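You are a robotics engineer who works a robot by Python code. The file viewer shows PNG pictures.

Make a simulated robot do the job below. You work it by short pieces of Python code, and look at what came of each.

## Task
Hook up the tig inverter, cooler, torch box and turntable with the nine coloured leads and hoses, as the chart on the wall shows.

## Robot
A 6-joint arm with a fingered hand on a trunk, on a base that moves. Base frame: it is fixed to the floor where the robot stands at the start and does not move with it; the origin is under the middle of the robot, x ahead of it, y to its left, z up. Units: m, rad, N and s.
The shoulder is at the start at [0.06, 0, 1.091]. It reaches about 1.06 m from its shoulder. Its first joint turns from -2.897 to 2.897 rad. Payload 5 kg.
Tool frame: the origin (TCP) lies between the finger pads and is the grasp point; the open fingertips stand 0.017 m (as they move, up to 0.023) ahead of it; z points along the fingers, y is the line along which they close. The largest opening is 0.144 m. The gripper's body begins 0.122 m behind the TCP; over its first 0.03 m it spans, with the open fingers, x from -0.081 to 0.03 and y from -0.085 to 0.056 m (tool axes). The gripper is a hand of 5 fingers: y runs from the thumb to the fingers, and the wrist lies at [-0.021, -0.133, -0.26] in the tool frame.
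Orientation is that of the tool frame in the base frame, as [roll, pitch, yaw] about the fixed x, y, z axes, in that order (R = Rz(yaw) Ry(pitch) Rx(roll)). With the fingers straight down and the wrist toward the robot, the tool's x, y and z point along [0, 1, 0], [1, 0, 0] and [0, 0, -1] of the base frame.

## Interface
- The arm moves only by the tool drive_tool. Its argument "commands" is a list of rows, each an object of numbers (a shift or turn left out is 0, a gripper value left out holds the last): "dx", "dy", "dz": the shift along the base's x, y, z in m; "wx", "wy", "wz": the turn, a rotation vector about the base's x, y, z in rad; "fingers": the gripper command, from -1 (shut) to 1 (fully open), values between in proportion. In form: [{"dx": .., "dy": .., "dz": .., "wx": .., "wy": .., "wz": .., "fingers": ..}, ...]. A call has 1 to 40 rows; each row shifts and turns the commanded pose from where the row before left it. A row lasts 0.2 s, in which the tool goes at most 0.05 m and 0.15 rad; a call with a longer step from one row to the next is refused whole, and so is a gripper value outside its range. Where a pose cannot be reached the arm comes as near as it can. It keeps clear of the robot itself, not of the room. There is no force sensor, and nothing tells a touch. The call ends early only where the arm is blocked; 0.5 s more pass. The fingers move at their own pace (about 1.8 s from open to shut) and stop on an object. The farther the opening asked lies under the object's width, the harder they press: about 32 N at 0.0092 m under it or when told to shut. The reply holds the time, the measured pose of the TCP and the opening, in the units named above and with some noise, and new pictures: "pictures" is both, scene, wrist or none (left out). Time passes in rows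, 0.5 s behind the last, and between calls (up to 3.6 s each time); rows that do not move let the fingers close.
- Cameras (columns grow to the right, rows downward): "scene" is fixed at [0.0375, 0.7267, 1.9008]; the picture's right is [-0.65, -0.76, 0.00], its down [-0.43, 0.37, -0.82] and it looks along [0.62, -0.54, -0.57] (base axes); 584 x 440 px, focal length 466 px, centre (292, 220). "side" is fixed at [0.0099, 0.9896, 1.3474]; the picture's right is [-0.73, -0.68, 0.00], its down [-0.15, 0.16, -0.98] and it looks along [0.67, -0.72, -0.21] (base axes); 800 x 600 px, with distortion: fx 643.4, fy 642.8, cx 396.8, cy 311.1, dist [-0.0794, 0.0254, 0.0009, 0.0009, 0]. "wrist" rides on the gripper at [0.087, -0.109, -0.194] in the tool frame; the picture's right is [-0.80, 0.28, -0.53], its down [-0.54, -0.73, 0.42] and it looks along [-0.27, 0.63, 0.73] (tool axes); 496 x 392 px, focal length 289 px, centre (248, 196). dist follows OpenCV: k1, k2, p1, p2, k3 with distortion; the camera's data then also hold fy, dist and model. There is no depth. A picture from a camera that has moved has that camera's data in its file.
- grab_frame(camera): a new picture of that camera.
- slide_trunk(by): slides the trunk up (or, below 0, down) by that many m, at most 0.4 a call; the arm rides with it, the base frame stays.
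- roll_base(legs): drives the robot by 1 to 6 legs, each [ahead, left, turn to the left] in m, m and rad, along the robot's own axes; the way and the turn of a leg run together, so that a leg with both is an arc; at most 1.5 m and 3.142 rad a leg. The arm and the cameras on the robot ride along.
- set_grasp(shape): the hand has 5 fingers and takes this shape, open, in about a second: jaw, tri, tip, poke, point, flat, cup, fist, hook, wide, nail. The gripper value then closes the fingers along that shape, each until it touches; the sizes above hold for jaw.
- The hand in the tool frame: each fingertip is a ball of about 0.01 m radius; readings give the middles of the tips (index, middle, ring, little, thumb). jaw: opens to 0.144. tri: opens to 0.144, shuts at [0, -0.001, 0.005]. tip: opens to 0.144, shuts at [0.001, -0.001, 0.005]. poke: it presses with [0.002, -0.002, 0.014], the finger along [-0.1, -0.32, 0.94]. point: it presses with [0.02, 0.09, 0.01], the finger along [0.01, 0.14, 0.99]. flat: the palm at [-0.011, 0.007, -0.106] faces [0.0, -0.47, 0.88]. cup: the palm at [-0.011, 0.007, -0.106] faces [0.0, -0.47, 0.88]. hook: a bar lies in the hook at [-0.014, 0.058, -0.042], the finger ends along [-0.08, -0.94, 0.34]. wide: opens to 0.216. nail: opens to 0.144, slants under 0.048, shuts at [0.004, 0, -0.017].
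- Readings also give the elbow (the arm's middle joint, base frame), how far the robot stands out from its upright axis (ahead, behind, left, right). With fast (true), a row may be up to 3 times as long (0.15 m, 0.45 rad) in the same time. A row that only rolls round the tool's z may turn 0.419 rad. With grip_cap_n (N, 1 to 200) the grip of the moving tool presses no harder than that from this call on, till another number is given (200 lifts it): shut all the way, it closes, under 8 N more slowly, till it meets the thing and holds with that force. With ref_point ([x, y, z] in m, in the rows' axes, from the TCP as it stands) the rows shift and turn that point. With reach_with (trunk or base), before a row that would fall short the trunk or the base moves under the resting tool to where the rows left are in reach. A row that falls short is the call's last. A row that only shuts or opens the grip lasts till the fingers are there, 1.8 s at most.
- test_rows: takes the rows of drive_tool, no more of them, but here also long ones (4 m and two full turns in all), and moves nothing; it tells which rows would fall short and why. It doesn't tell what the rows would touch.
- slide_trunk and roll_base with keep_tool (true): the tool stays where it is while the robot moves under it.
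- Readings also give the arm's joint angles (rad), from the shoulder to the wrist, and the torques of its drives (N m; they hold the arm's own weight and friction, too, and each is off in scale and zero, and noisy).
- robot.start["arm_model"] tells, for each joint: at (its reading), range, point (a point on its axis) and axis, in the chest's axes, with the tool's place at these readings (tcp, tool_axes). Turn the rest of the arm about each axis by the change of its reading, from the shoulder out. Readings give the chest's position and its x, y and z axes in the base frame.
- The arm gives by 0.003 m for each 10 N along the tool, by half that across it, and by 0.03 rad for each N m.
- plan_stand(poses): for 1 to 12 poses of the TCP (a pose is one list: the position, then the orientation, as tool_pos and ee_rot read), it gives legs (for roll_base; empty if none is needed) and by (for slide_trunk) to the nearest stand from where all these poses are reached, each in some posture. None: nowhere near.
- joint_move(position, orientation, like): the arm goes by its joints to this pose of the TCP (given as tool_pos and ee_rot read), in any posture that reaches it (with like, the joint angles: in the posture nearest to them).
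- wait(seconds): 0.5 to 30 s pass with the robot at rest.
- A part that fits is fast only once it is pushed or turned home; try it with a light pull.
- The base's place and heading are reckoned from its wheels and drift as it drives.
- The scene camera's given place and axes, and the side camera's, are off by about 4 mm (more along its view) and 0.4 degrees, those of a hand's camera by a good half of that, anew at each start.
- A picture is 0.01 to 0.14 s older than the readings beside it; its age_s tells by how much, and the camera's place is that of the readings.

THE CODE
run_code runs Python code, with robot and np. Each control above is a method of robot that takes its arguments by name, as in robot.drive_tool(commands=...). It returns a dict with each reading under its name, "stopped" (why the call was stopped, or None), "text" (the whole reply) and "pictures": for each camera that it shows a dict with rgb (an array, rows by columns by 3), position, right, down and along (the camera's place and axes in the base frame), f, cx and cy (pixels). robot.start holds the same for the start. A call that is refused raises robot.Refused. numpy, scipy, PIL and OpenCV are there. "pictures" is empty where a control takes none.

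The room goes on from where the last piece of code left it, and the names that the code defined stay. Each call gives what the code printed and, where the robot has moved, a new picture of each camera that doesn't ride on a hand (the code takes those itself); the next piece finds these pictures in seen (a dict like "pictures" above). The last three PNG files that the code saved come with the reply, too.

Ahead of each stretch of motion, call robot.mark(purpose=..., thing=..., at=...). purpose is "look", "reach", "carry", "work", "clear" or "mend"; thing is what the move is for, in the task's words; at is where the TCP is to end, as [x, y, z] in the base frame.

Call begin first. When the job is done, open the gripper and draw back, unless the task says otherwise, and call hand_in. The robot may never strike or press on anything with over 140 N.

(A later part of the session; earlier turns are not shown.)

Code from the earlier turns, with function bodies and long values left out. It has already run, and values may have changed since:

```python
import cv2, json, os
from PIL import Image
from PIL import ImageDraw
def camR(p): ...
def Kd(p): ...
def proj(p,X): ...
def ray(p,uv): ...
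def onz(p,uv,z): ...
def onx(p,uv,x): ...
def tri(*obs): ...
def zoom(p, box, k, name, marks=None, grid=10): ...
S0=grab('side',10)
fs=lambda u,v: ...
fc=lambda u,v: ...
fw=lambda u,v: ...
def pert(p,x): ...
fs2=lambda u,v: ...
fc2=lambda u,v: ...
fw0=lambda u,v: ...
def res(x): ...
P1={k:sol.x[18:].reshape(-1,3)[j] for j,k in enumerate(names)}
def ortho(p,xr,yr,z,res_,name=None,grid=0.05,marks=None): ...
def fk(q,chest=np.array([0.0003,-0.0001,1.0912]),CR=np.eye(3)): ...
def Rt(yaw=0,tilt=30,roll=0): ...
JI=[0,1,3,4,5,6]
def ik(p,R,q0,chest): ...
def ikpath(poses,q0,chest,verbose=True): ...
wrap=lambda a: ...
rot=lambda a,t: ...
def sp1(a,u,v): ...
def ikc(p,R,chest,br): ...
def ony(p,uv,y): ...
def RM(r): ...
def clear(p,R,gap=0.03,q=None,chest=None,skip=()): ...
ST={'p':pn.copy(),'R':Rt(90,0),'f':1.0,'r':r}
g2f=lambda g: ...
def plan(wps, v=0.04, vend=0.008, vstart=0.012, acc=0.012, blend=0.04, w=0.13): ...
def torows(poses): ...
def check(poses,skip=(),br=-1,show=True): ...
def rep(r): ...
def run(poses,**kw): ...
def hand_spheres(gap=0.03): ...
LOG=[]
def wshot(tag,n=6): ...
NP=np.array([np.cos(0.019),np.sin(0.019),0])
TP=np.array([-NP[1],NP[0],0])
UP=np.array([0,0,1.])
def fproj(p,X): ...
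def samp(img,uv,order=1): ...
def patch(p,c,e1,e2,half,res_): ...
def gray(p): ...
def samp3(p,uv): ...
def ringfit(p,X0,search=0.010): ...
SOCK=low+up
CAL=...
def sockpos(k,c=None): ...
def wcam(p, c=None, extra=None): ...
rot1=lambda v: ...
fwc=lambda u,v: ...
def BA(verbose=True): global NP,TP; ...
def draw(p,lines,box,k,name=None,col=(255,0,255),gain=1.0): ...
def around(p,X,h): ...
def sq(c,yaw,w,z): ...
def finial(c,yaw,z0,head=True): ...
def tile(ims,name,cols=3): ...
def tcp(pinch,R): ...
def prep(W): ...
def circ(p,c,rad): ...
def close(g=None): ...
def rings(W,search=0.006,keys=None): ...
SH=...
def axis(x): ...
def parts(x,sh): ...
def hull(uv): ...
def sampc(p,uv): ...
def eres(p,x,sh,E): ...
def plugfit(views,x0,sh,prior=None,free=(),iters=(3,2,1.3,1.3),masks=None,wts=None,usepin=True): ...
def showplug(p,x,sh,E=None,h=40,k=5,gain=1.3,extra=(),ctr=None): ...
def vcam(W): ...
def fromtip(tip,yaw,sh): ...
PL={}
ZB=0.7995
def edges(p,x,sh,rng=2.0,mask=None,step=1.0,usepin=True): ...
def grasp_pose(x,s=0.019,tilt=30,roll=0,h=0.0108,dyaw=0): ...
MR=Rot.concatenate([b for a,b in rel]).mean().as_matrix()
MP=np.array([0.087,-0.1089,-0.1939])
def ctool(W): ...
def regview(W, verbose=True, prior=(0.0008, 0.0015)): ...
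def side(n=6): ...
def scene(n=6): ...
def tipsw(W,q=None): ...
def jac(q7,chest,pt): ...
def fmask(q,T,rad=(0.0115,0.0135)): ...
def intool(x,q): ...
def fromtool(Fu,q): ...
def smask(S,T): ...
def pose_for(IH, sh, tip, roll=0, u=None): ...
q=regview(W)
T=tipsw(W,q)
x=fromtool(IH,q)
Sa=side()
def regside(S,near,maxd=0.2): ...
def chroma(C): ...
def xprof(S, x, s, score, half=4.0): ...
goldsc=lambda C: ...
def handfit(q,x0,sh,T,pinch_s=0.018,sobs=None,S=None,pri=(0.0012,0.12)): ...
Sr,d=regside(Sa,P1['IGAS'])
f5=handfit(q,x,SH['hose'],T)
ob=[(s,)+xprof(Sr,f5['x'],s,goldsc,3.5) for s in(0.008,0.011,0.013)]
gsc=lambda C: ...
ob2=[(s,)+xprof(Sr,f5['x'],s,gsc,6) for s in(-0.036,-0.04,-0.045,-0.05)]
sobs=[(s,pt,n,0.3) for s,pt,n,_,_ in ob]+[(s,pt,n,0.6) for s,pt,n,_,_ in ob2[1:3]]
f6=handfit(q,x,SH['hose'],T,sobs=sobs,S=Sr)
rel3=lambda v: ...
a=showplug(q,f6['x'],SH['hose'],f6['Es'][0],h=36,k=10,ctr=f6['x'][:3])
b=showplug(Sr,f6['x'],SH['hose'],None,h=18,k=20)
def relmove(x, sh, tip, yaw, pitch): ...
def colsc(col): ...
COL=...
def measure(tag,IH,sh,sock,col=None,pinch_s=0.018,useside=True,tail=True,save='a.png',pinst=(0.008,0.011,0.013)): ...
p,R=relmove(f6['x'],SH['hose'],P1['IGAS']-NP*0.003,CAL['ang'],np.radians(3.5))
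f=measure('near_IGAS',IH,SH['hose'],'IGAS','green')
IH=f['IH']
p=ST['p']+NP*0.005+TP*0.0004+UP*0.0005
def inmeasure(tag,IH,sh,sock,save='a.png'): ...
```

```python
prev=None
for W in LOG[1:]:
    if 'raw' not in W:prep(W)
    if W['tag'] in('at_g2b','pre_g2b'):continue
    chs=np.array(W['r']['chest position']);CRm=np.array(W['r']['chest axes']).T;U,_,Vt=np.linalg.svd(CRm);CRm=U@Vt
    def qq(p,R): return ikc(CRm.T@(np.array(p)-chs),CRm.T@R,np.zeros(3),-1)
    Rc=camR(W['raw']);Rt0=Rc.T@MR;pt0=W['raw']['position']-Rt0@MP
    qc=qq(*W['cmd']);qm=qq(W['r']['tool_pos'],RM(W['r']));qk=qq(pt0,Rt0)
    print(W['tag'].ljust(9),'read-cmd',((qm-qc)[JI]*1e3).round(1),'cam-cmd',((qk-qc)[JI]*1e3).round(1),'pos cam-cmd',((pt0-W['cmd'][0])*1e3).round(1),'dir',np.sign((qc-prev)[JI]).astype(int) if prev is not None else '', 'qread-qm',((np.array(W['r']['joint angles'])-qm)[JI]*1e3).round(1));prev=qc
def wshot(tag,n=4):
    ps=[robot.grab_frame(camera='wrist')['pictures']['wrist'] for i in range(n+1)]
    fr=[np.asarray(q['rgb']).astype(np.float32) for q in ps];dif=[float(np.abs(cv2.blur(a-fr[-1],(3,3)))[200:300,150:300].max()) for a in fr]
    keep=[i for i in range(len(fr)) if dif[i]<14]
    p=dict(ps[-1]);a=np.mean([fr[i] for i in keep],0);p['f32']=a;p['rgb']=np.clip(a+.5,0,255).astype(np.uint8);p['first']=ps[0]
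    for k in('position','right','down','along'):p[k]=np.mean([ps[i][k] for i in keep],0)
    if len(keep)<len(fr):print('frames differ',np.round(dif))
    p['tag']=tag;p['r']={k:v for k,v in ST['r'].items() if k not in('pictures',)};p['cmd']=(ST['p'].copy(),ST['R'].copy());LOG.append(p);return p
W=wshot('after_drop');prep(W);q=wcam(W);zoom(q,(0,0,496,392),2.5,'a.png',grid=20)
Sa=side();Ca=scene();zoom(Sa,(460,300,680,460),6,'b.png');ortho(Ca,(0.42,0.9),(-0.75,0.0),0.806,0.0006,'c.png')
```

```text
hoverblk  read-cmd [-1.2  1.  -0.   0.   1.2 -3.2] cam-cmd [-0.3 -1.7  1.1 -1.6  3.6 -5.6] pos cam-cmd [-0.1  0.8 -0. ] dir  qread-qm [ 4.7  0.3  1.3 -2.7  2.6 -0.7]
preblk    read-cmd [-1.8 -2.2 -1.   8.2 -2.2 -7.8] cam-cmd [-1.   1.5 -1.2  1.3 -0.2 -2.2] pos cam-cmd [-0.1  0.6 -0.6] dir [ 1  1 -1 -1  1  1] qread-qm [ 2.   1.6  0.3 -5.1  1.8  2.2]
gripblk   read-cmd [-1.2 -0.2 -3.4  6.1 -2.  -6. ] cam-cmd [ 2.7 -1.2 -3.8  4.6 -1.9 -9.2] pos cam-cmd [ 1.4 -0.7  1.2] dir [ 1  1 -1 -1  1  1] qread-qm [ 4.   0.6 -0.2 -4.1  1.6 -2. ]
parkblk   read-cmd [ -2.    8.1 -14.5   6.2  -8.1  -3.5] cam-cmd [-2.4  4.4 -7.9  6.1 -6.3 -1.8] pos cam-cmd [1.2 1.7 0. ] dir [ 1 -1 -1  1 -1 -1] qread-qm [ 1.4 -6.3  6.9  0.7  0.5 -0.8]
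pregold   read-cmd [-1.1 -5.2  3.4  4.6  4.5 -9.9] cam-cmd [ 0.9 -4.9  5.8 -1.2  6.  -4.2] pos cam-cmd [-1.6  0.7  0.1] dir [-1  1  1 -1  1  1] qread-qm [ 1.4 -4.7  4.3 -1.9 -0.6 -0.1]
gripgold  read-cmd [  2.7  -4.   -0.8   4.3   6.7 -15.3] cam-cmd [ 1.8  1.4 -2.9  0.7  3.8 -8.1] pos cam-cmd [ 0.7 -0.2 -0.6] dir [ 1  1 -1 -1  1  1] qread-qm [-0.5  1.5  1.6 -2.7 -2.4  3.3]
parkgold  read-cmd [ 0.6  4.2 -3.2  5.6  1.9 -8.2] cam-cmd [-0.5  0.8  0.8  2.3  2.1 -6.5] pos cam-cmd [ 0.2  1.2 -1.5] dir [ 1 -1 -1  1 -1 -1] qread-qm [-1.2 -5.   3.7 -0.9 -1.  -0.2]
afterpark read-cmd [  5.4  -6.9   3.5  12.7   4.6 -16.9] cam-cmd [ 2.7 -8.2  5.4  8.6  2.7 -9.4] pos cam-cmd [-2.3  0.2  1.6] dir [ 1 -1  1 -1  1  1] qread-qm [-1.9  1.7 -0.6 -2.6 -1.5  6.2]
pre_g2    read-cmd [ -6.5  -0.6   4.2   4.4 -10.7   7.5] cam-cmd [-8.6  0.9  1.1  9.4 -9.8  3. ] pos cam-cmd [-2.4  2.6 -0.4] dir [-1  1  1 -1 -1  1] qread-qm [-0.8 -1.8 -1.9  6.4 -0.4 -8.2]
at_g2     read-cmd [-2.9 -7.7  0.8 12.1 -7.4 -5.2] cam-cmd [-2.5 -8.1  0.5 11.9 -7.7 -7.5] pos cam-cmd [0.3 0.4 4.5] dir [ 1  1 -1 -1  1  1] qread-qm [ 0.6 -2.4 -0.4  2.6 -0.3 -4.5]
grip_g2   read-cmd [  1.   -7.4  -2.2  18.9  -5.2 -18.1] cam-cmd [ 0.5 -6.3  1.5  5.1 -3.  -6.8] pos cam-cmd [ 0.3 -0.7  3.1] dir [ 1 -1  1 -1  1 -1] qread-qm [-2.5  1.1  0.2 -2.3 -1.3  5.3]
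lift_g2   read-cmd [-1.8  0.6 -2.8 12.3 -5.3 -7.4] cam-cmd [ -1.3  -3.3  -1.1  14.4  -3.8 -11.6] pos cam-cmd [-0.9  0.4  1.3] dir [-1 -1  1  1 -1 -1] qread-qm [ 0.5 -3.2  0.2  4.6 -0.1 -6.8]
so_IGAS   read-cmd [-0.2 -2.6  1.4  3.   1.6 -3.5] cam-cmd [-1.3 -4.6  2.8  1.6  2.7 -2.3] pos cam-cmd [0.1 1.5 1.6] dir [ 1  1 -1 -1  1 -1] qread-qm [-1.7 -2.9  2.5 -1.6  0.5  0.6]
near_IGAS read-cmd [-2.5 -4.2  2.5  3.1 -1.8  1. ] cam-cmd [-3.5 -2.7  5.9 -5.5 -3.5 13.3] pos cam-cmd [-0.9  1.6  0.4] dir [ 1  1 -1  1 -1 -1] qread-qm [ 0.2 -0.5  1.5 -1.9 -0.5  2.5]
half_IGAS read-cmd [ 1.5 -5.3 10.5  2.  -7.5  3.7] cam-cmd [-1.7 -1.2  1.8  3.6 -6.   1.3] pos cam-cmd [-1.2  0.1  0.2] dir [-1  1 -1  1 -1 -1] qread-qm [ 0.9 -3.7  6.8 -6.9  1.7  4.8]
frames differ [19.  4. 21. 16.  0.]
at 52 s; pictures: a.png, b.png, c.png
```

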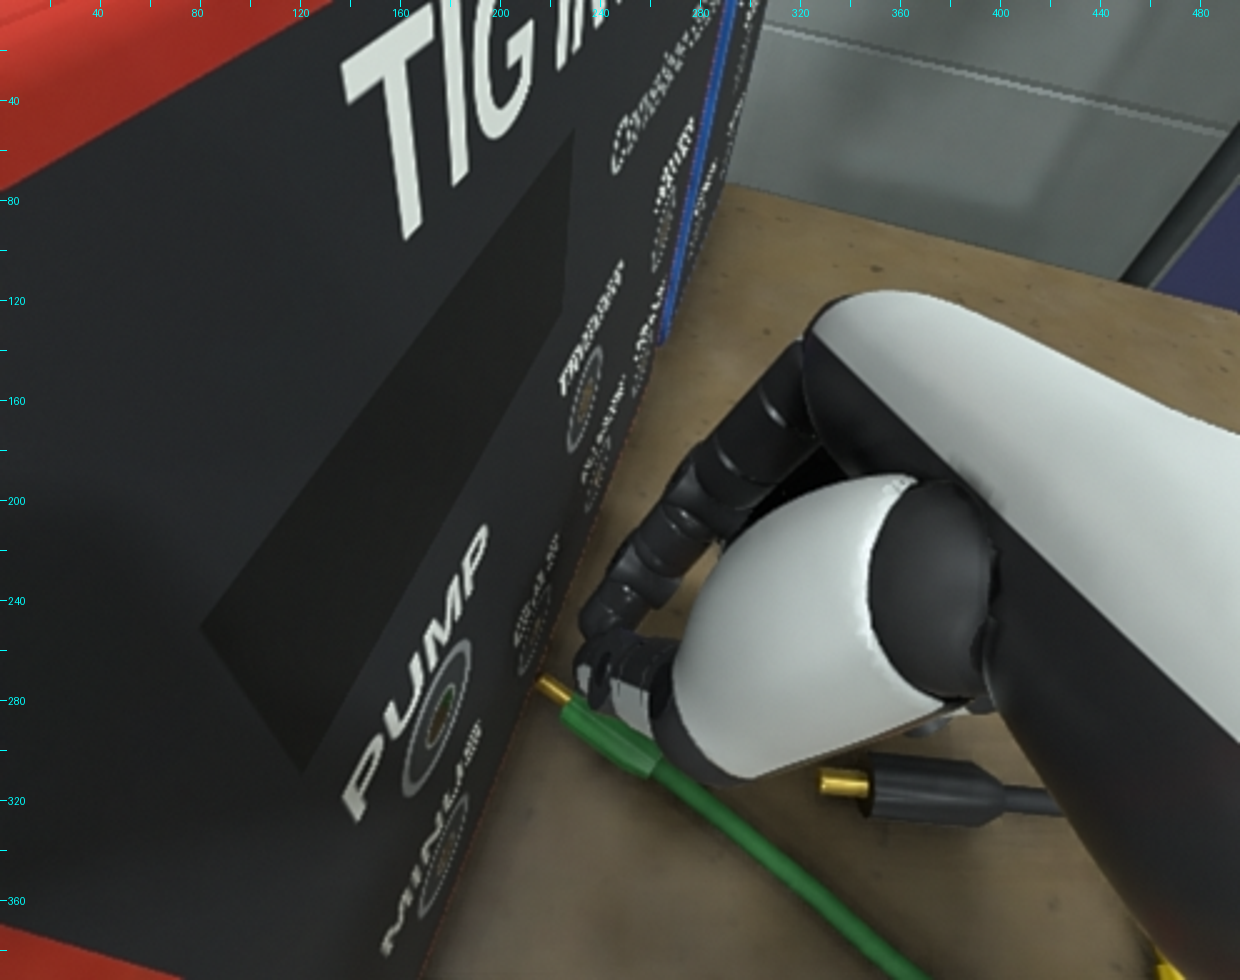

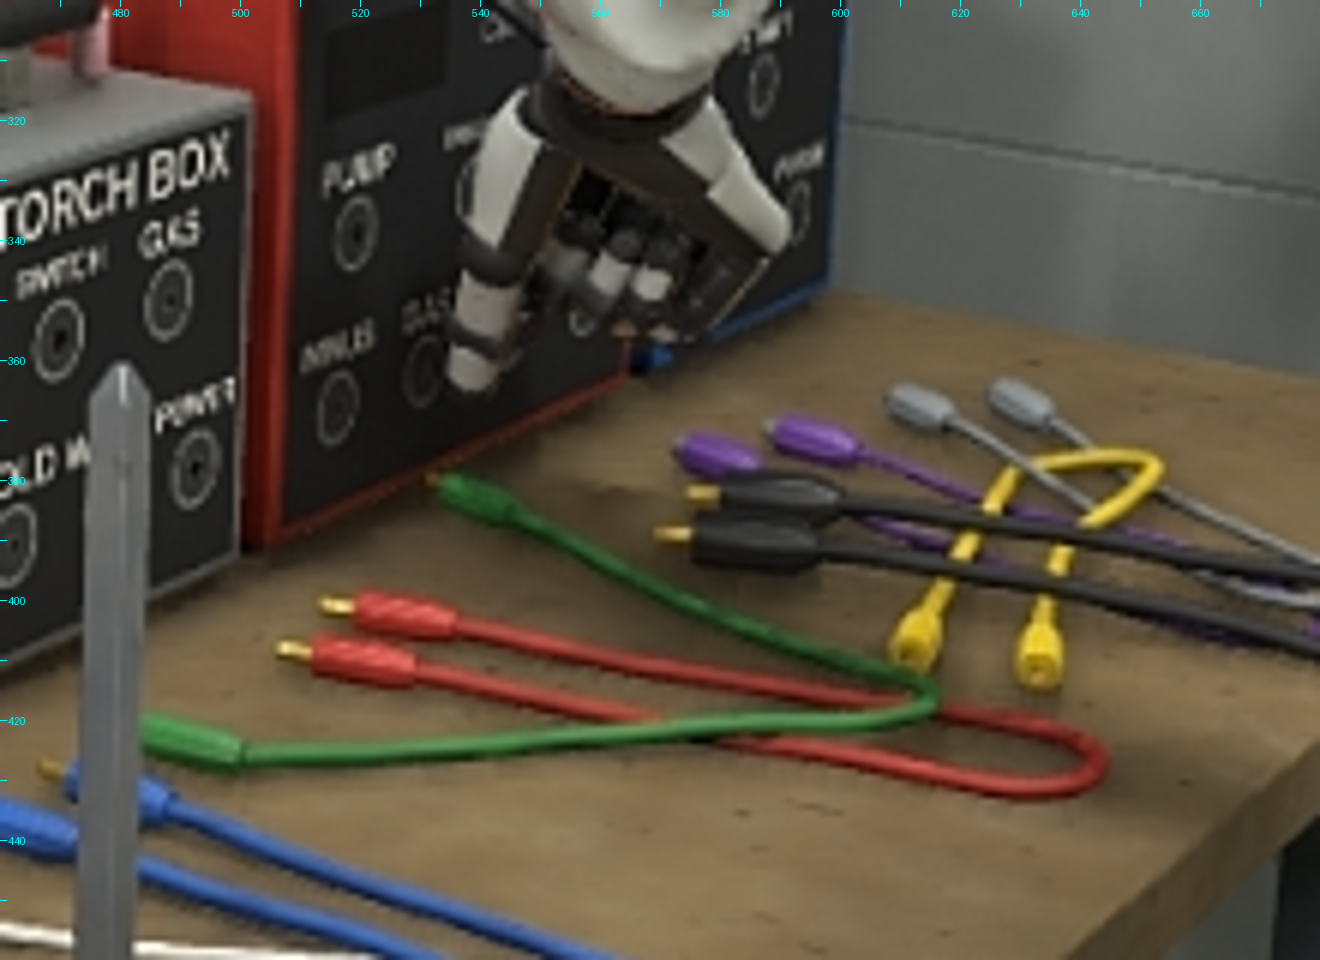

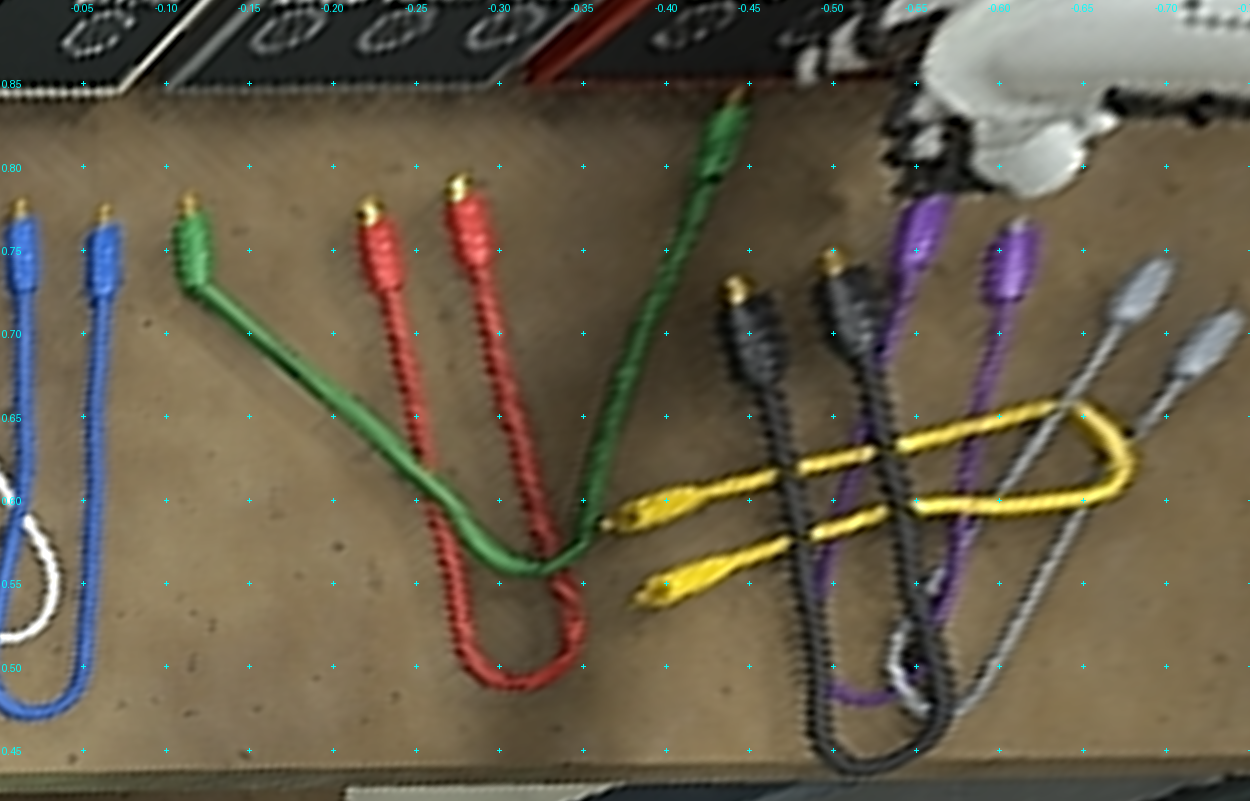

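```python
LG={W['tag']:W for W in LOG}
def force(r,r0,X):
    J=jac(np.array(r['joint angles']),np.array(r['chest position']),X);dt=(np.array(r['joint torques'])-np.array(r0['joint torques']))[JI]
    w=np.array([0.3,0.6,0.5,0.15,0.15,0.07]);F,*_=np.linalg.lstsq(-J/w[:,None],dt/w,rcond=None);return F.round(1),(-J@F-dt).round(2)
print(force(LG['half_IGAS']['r'],LG['near_IGAS']['r'],P1['IGAS']))
ims=[]
for tag,k in[('gripblk','COLD'),('grip_g2','COLD'),('lift_g2','SWITCH'),('lift_g2','TGAS'),('pre_g2','COLD'),('pre_g2','TGAS'),('pre_g2','SWITCH'),('pregold','POWER'),('gripgold','PUMP'),('hoverblk','COLD'),('hoverblk','TGAS'),('hoverblk','SWITCH')]:
    W=LG[tag];q=regview(W,False);f_=ringfit(q,P1[k],0.003);c=f_['X'] if f_ else P1[k]
    q2=dict(q);q2['rgb']=np.clip(q['f32']*2.2,0,255).astype(np.uint8)
    im=Image.fromarray(patch(q2,c,-TP,-UP,0.018,0.0001));d=ImageDraw.Draw(im)
    for rr in(35,50):d.ellipse([180-rr,180-rr,180+rr,180+rr],outline=(255,0,255))
    v=c-q['position'];d.text((3,3),'%s %s %s'%(tag,k,(np.array([NP,TP,UP])@v).round(2)));ims.append(im)
tile(ims,'a.png',4)
ims=[draw(regview(LG[t],False),[],around(wcam(LG[t]),P1[k],22),10,gain=1.8) for t,k in[('grip_g2','COLD'),('lift_g2','TGAS'),('pregold','POWER'),('gripgold','PUMP'),('pre_g2','SWITCH'),('after_drop','PUMP')]]
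tile(ims,'b.png',3)
```

```text
(array([-12.9,  -2.7,   1.4]), array([-0.19,  0.32,  0.26,  0.04, -0.09,  0.1 ]))
at 52 s; pictures: a.png, b.png
```

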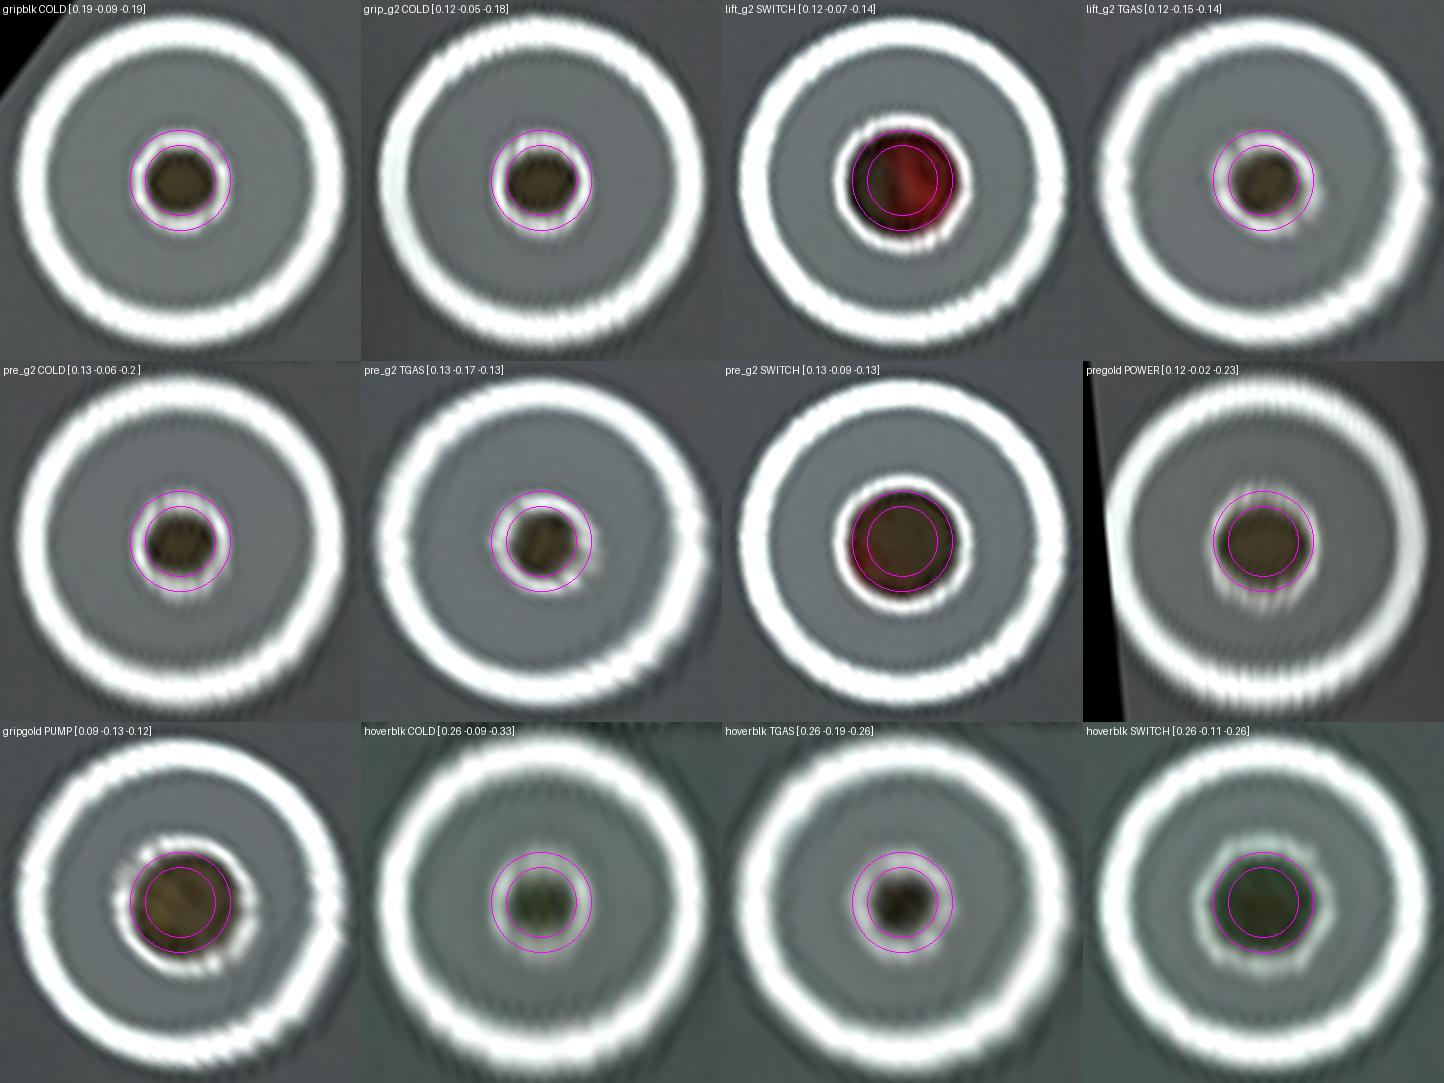

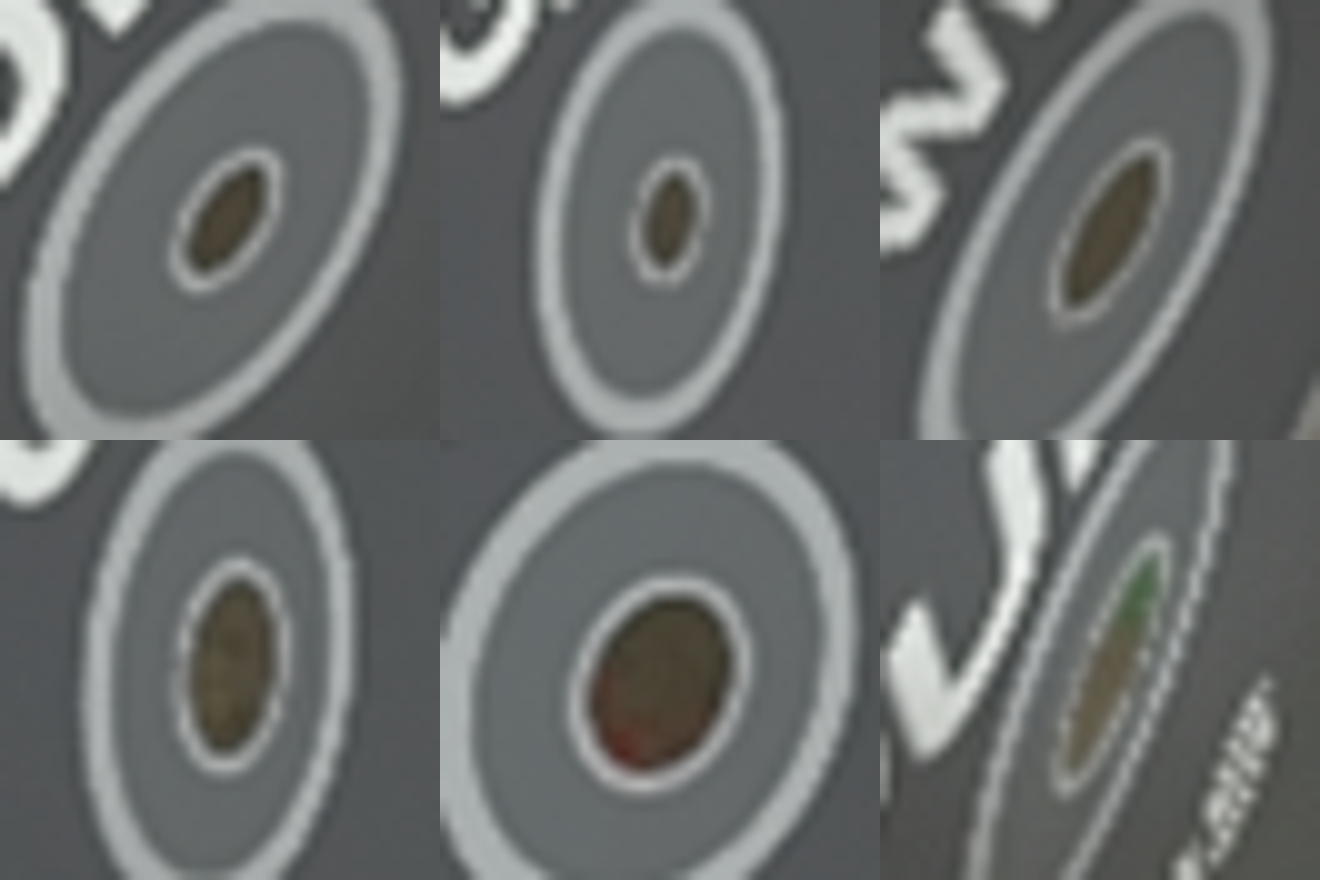

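```python
ims=[]
def wv(tag): return regview(LG[tag],False)
for k,yaw,vs in[('k1',13,['hoverblk','afterbase','parkblk','afterpark','after_drop']),('k2',13,['hoverblk','afterbase'])]:
    vv=[wv(t) for t in vs];x0=fromtip(P1[k+'tip'],yaw,SH['weld'])
    f=plugfit(vv,x0,SH['weld'],free=('rp','lp','rb','lc','rt') if k=='k1' else (),iters=(4,3,2,1.3,1.3));PL[k]=f['x']
    print(k,f['x'],{a:round(float(b)*1e3,2) for a,b in f['sh'].items()},f['rms'],f['sd'][:5])
    if k=='k1':SH['weld']=f['sh']
    ims+=[showplug(p,f['x'],f['sh'],E,h=45,k=5) for p,E in list(zip(vv,f['Es']))]
tile(ims,'a.png',4)
```

```text
k1 [ 0.7122 -0.4397  0.8099  0.2166 -0.1308] {'rp': 4.38, 'lp': 17.21, 'rb': 11.6, 'lc': 39.75, 'lb': 48.0, 'rt': 7.3, 'gold': 1000.0} [0.23, 0.18, 0.82, 0.17, 0.37] [0.0002 0.0001 0.0003 0.0046 0.0094]
k2 [ 0.729  -0.4983  0.8092  0.1586 -0.1764] {'rp': 4.38, 'lp': 17.21, 'rb': 11.6, 'lc': 39.75, 'lb': 48.0, 'rt': 7.3, 'gold': 1000.0} [0.17, 0.13] [0.0004 0.0005 0.0005 0.0154 0.0175]
at 52 s; pictures: a.png
```

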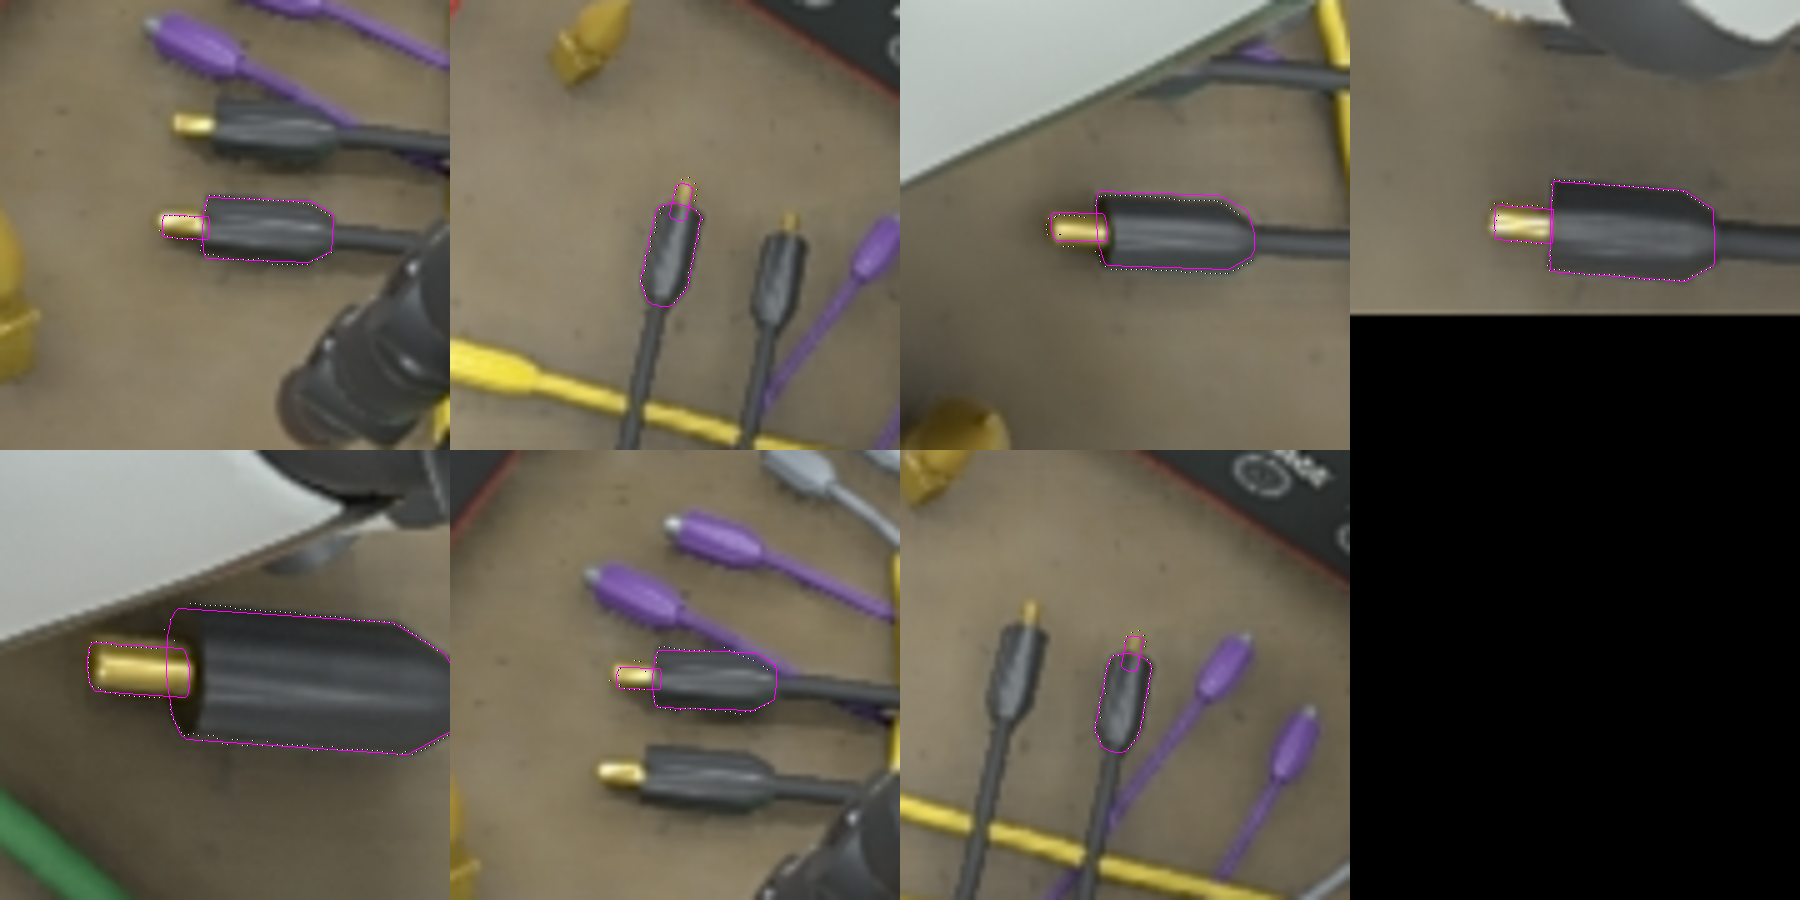

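```python
SH['weld']=dict(rp=.0045,lp=.018,rb=.0117,lc=.039,lb=.052,rt=.0058,gold=1)
def grasp_pose(x,s=0.02,tilt=30,roll=0,h=None,dyaw=0):
    # h: height of the thumb tip's middle over the bench
    R=Rt(np.degrees(x[3])+dyaw,tilt,roll);c=x[:3]-axis(x)*s
    zth=ZB+(0.0152 if h is None else h);p=tcp(c,R);p[2]=zth-(R@np.array([0,-0.02,0.004]))[2]
    return p,R
def approach(x,gap,via=(),tag='pre',up_=0.035,go=True,**kw):
    g,R=grasp_pose(x,**kw);back=-R[:,0]*[1,1,0];back/=np.linalg.norm(back)
    ps=plan(list(via)+[(g+back*0.012+[0,0,up_+0.03],R,gap),(g+back*0.005+[0,0,up_],R,gap,0.015)],vstart=0.008);check(ps)
    if go:return run(ps)
def lookplug(tag,x,sh,zs=0.001,ps=0.05,h=60,k=7,save='a.png',pitch0=None,iters=(4,3,2,1.3,1.3)):
    W=wshot(tag);prep(W);q=regview(W);T=tipsw(W,q);p0=x[4] if pitch0 is None else pitch0
    f=plugfit([q],x,sh,prior=lambda z:[(z[2]-x[2])/zs,(z[4]-p0)/ps],masks=[fmask(q,T)],iters=iters)
    f['q']=q;f['W']=W;f['T']=T;f['err']=ctool(q)[0]-ST['p'];print('plug',f['x'],'moved',((f['x']-x)[:3]*1e3).round(1),f['rms'],'arm err',(f['err']*1e3).round(1))
    if save:showplug(q,f['x'],sh,f['Es'][0],h=h,k=k,extra=[circ(q,t,0.01) for t in T]).save(save)
    return f
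kw=dict(s=0.024,tilt=28,roll=2)
robot.mark(purpose='reach',thing='black lead, left plug',at=list(grasp_pose(PL['k1'],**kw)[0]))
r=approach(PL['k1'],0.038,via=[(ST['p']+[-0.04,0,0.015],None,0.03,0.02)],**kw)
f=lookplug('pre_k1',PL['k1'],SH['weld'])
```

```text
rows 9 clear (0.0266, 'inv', 0, 0) J4 0.96..1.93 J5 -0.68..-0.44 J6 -0.22..0.40 elbow>=1.72 maxstep 0.27
t 54.2 pos [0.682, -0.4481, 0.8523] err mm [ 0.7 -1.6 -0.2] rot err [-0.003  0.001  0.001] gap 0.0391 stopped None
frames differ [ 3. 20.  8.  4.  0.]
reg ['IGAS', 'IPURGE', 'PLUS', 'EARTH', 'TPURGE', 'TRIGGER', 'AUTO'] ex [ 0.3 -0.  -0.2 -1.   0.7  0.5] px 0.12
plug [ 0.7137 -0.4403  0.8093  0.2294 -0.0577] moved [ 1.6 -0.6 -0.6] [0.24] arm err [ 0.2 -0.7 -0.8]
at 54 s; pictures: scene, side, a.png
```

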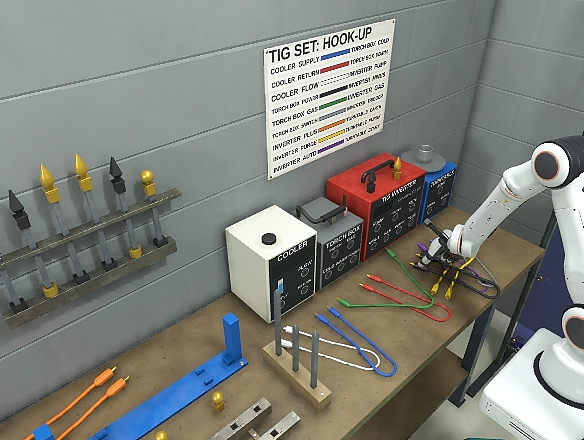

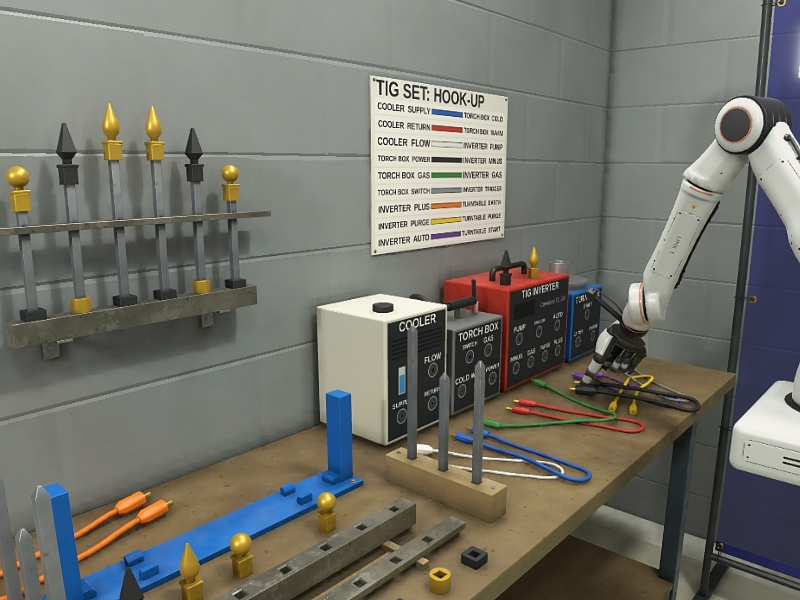

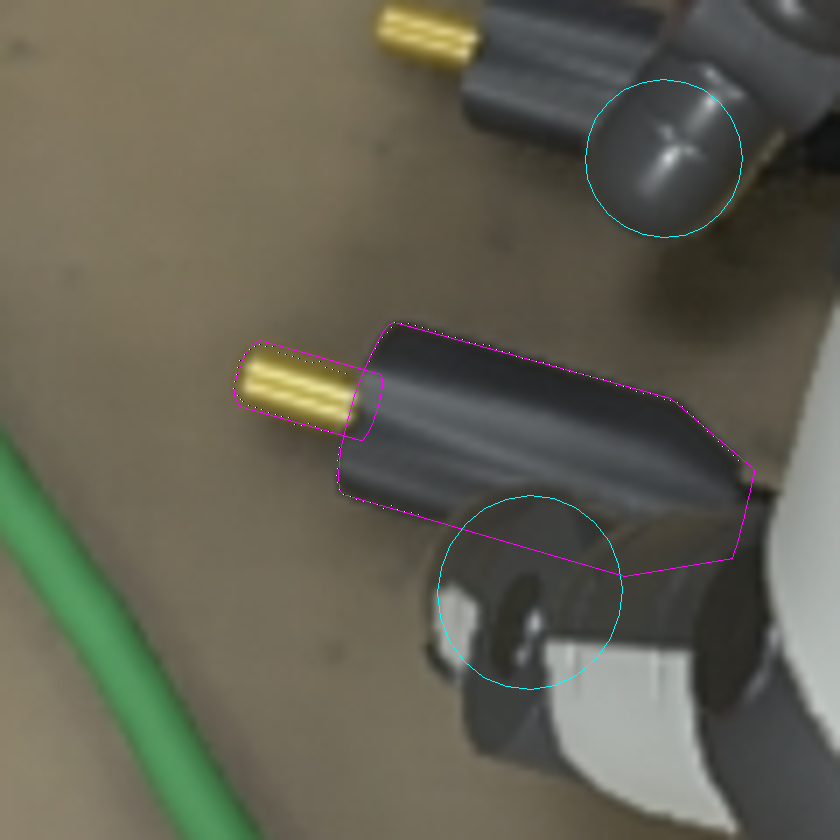

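```python
def wshot(tag,n=4):
    ps=[robot.grab_frame(camera='wrist')['pictures']['wrist'] for i in range(n+1)]
    fr=[np.asarray(q['rgb']).astype(np.float32) for q in ps];nf=[cv2.blur(a/a.mean()*fr[-1].mean(),(3,3))[200:300,150:300] for a in fr];dif=[float(np.abs(a-nf[-1]).max()) for a in nf]
    keep=[i for i in range(len(fr)) if dif[i]<22]
    p=dict(ps[-1]);a=np.mean([fr[i] for i in keep],0);p['f32']=a;p['rgb']=np.clip(a+.5,0,255).astype(np.uint8);p['first']=ps[0]
    for k in('position','right','down','along'):p[k]=np.mean([ps[i][k] for i in keep],0)
    if len(keep)<len(fr):print('frames differ',np.round(dif))
    p['tag']=tag;p['r']={k:v for k,v in ST['r'].items() if k not in('pictures',)};p['cmd']=(ST['p'].copy(),ST['R'].copy());LOG.append(p);return p
def grip(f,gap,tag,press=0.0,**kw):
    g,R=grasp_pose(f['x'],**kw);gc=g-f['err']*0.5-[0,0,press];r0=ST['r']
    r=run(plan([(gc+[0,0,0.012],R,gap),(gc,R,gap,0.006)],v=0.012,vend=0.004,blend=0.01)+[(gc,R,-1.0)])
    print('tips',np.array(r['fingertips'])[[0,4]].tolist(),'force',force(r,r0,gc)[0])
    f2=lookplug(tag,f['x'],f['sh'],h=45,k=8,save=None);print('tips over axis mm',((f2['T'][:,2]-f2['x'][2])*1e3).round(1));f2['IH']=intool(f2['x'],f2['q']);print('IH',f2['IH'])
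    f2['im']=showplug(f2['q'],f2['x'],f['sh'],f2['Es'][0],h=45,k=8,extra=[circ(f2['q'],t,0.01) for t in f2['T']]);return f2
f2=grip(f,0.036,'grip_k1',**kw);f2['im'].save('a.png')
```

```text
t 57.2 pos [0.6872, -0.4476, 0.8179] err mm [-0.4 -1.4 -0. ] rot err [-0.003  0.004 -0.004] gap 0.02 stopped None
tips [[0.0008, 0.0199, 0.0044], [0.0001, -0.0191, 0.0041]] force [ 3.4 -0.3 -2.2]
reg ['IGAS', 'IPURGE', 'PLUS', 'EARTH', 'TPURGE', 'TRIGGER'] ex [-1.2 -0.2 -0.5  0.6  1.1  0.3] px 0.21
plug [ 0.714  -0.4432  0.8093  0.2499 -0.0676] moved [ 0.3 -2.8 -0. ] [0.35] arm err [-0.2 -0.5 -0.4]
tips over axis mm [4.1 5.3]
IH (array([0.0198, 0.0028, 0.0197]), array([ 0.8504, -0.0221,  0.5257]))
at 57 s; pictures: scene, side, a.png
```

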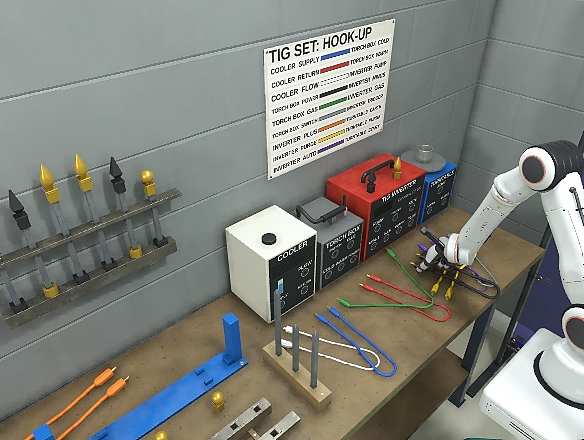

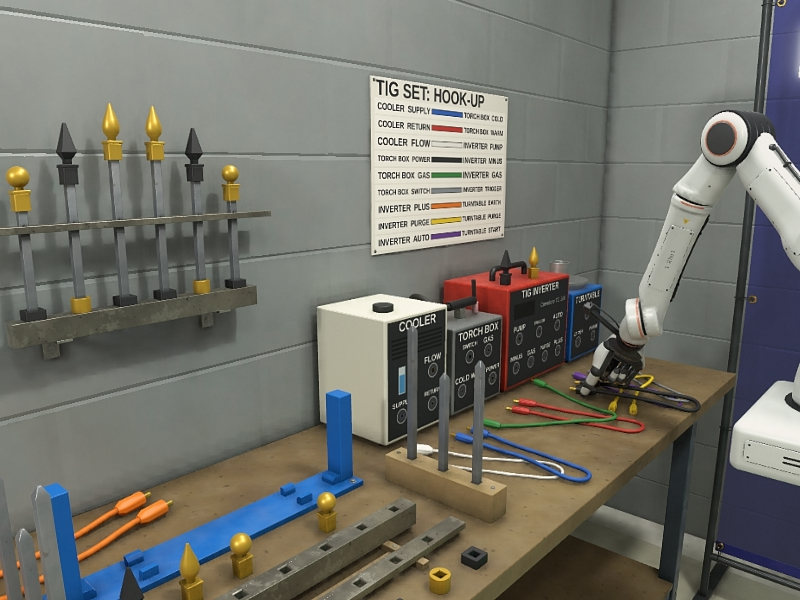

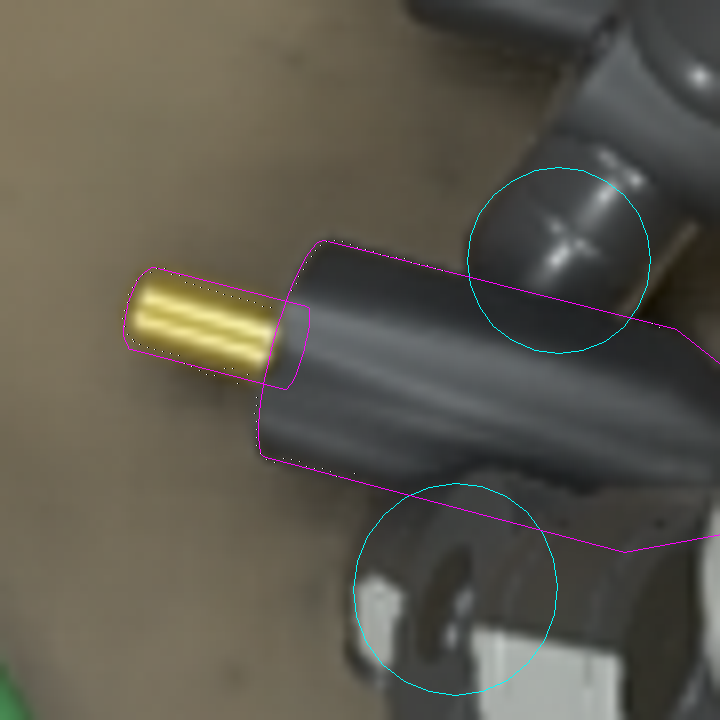

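```python
def alongray(x,q,dz):
    v=x[:3]-q['position'];y=x.copy();y[:3]+=v*dz/v[2];return y
IH=intool(alongray(f2['x'],f2['q'],0.002),f2['q']);print(IH)
def carry(IH,sh,sock,via=(),so=0.010,roll=0,lift=0.03,v=0.028,go=True,pitch=0.0):
    u=axis(np.r_[0,0,0,CAL['ang'],pitch]);pS,RS=pose_for(IH,sh,P1[sock]-NP*so,roll=roll,u=u)
    w=[(ST['p']+[0,0,lift],None,None,0.014)] if lift else []
    w+=[(x[0],RS if len(x)<2 else x[1]) for x in via]+[(pS-NP*0.028+UP*0.004,RS),(pS-NP*0.010,RS,None,0.012),(pS,RS,None,0.006)]
    ps=plan(w,v=v,vend=0.003,vstart=0.005,acc=0.008);check(ps[2:])
    if go:return run(ps)
robot.mark(purpose='carry',thing='black lead plug to INVERTER MINUS',at=list(P1['MINUS']+[-0.03,0,0.008]))
r=carry(IH,SH['weld'],'MINUS',lift=0.045)
f=measure('so_MINUS',IH,SH['weld'],'MINUS',None,pinch_s=0.026,pinst=(0.005,0.008,0.011,0.014))
```

```text
(array([0.0204, 0.0018, 0.0178]), array([ 0.8504, -0.0221,  0.5257]))
rows 11 clear (0.0379, 'bench', 0, 0) J4 0.95..1.79 J5 -0.75..-0.46 J6 0.15..0.41 elbow>=1.87 maxstep 0.17
t 60.3 pos [0.7885, -0.359, 0.8634] err mm [-1.   0.4  0.1] rot err [-0.002  0.003  0.   ] gap 0.0176 stopped None
reg ['MINUS', 'PUMP', 'TRIGGER'] ex [ 0.3  0.8 -0.4 -0.6  0.1  1.1] px 0.04
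wrist only [-8.7 -2.   2.6] [-4.7  2.4] [0.17] 35.0
with side  [-8.   2.2  5.6] [3.  6.1] [0.21] 35.4 [-0.07, 0.02, 0.11, 0.0]
tool tilt 31.7 fingers [[0.0027, 0.019, 0.0051], [0.0017, -0.0185, 0.0044]] tq [-0.31, -31.84, 0.02, -11.64, -1.55, -2.05, -0.04]
at 60 s; pictures: scene, side, a.png
```

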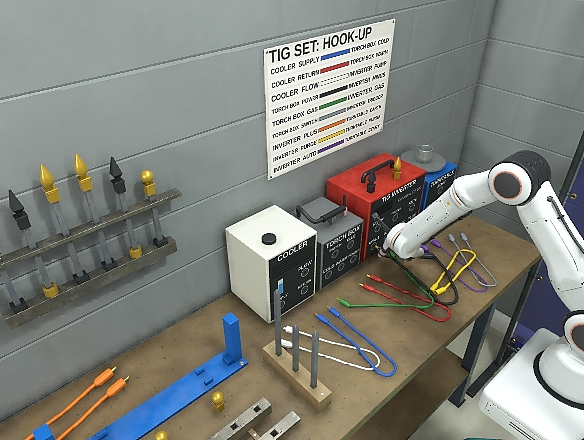

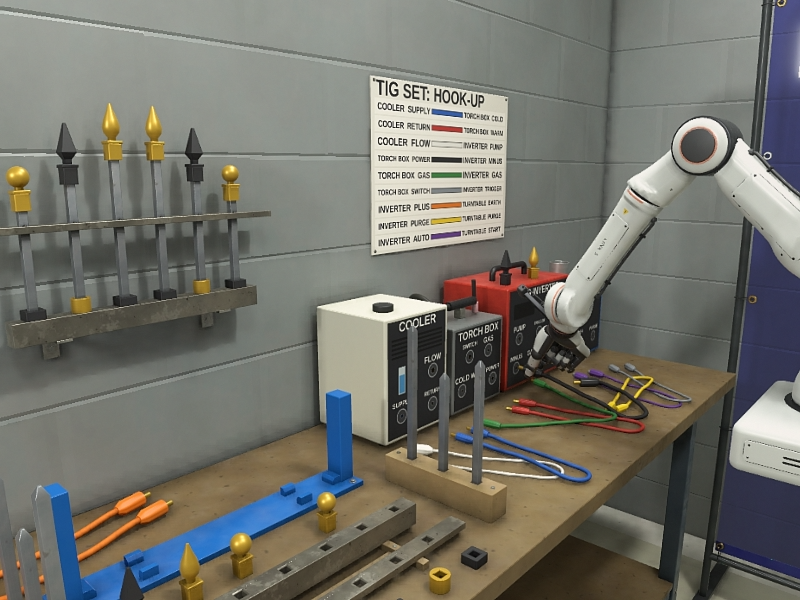

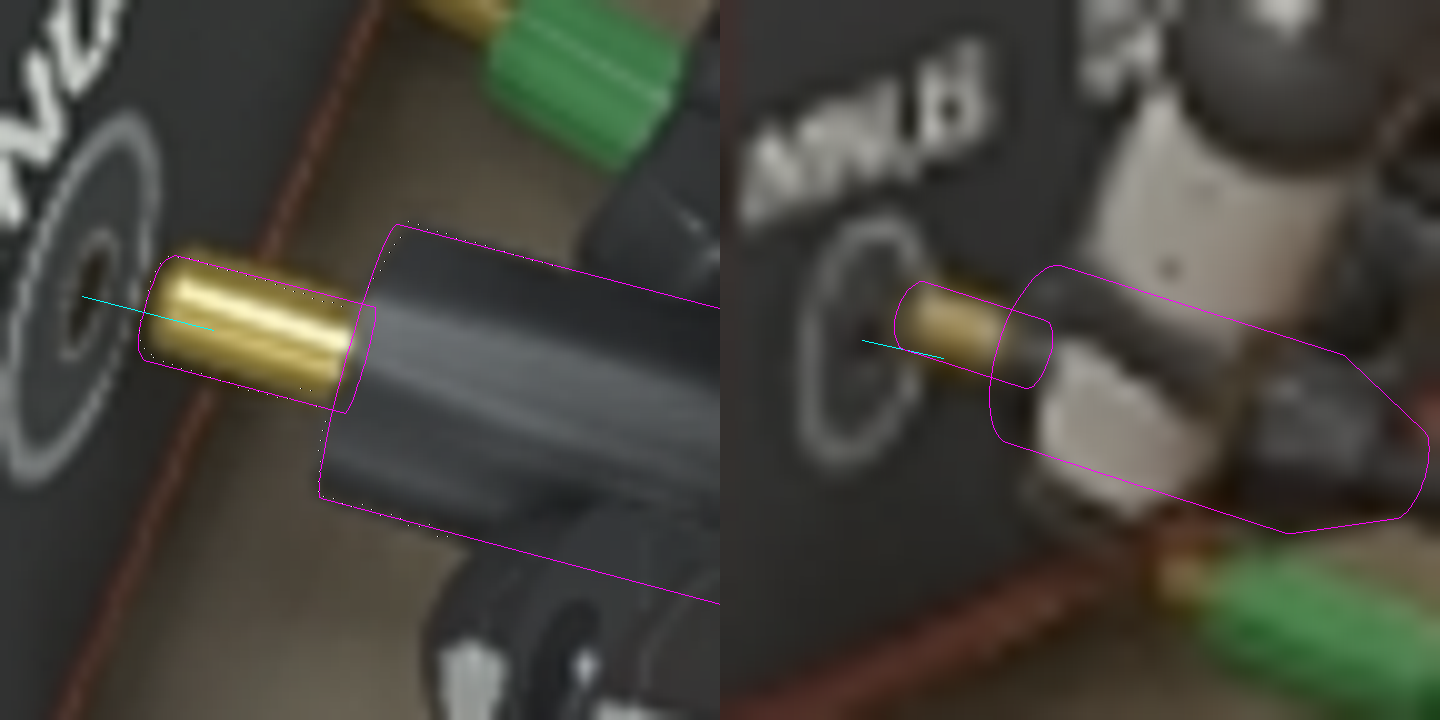

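```python
q=f['q'];x=f['x'];Sr=f['S']
def strip(p,x,s0,s1,half,res_=0.0001):
    u=axis(x);v=x[:3]-p['position'];v/=np.linalg.norm(v);n=np.cross(v,u);n/=np.linalg.norm(n)
    if n@p['down']<0:n=-n
    ss=np.arange(s1,s0,-res_);ts=np.arange(-half,half,res_);Tt,Ss=np.meshgrid(ts,ss,indexing='ij')
    C=sampc(p,fproj(p,x[:3]+Ss.reshape(-1,1)*u+Tt.reshape(-1,1)*n)).reshape(len(ts),len(ss),3);return C,ss,ts,n
def plot(curves,ts,w=700,h=300,ymax=255):
    im=Image.new('RGB',(w,h),'white');d=ImageDraw.Draw(im);X=lambda t:(t-ts[0])/(ts[-1]-ts[0])*w
    for t in np.arange(np.ceil(ts[0]*1e3),ts[-1]*1e3):d.line([(X(t/1e3),0),(X(t/1e3),h)],fill=(120,120,120) if t==0 else (225,225,225));d.text((X(t/1e3),0),'%d'%t,fill=0)
    for c,col in curves:d.line([(X(t),h-v/ymax*h) for t,v in zip(ts,c)],fill=col)
    return im
ims=[]
for p,hf in((q,0.016),(Sr,0.016)):
    C,ss,ts,n=strip(p,x,-0.03,0.035,hf);ims.append(Image.fromarray(np.clip(255*(np.clip(C,0,255)/255)**0.7,0,255).astype(np.uint8)))
    for a,b in((0.013,0.016),(0.004,0.008),(-0.007,-0.003)):
        m=(ss>a)&(ss<b);c=C[:,m].mean(1);ims.append(plot([(c[:,0],'red'),(c[:,1],'green'),(c[:,2],'blue'),(c@[.299,.587,.114],'black')],ts,w=650,h=320))
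tile([ims[i] for i in(0,4,1,5,2,6,3,7)],'a.png',2)
```

```text
at 60 s; pictures: a.png
```

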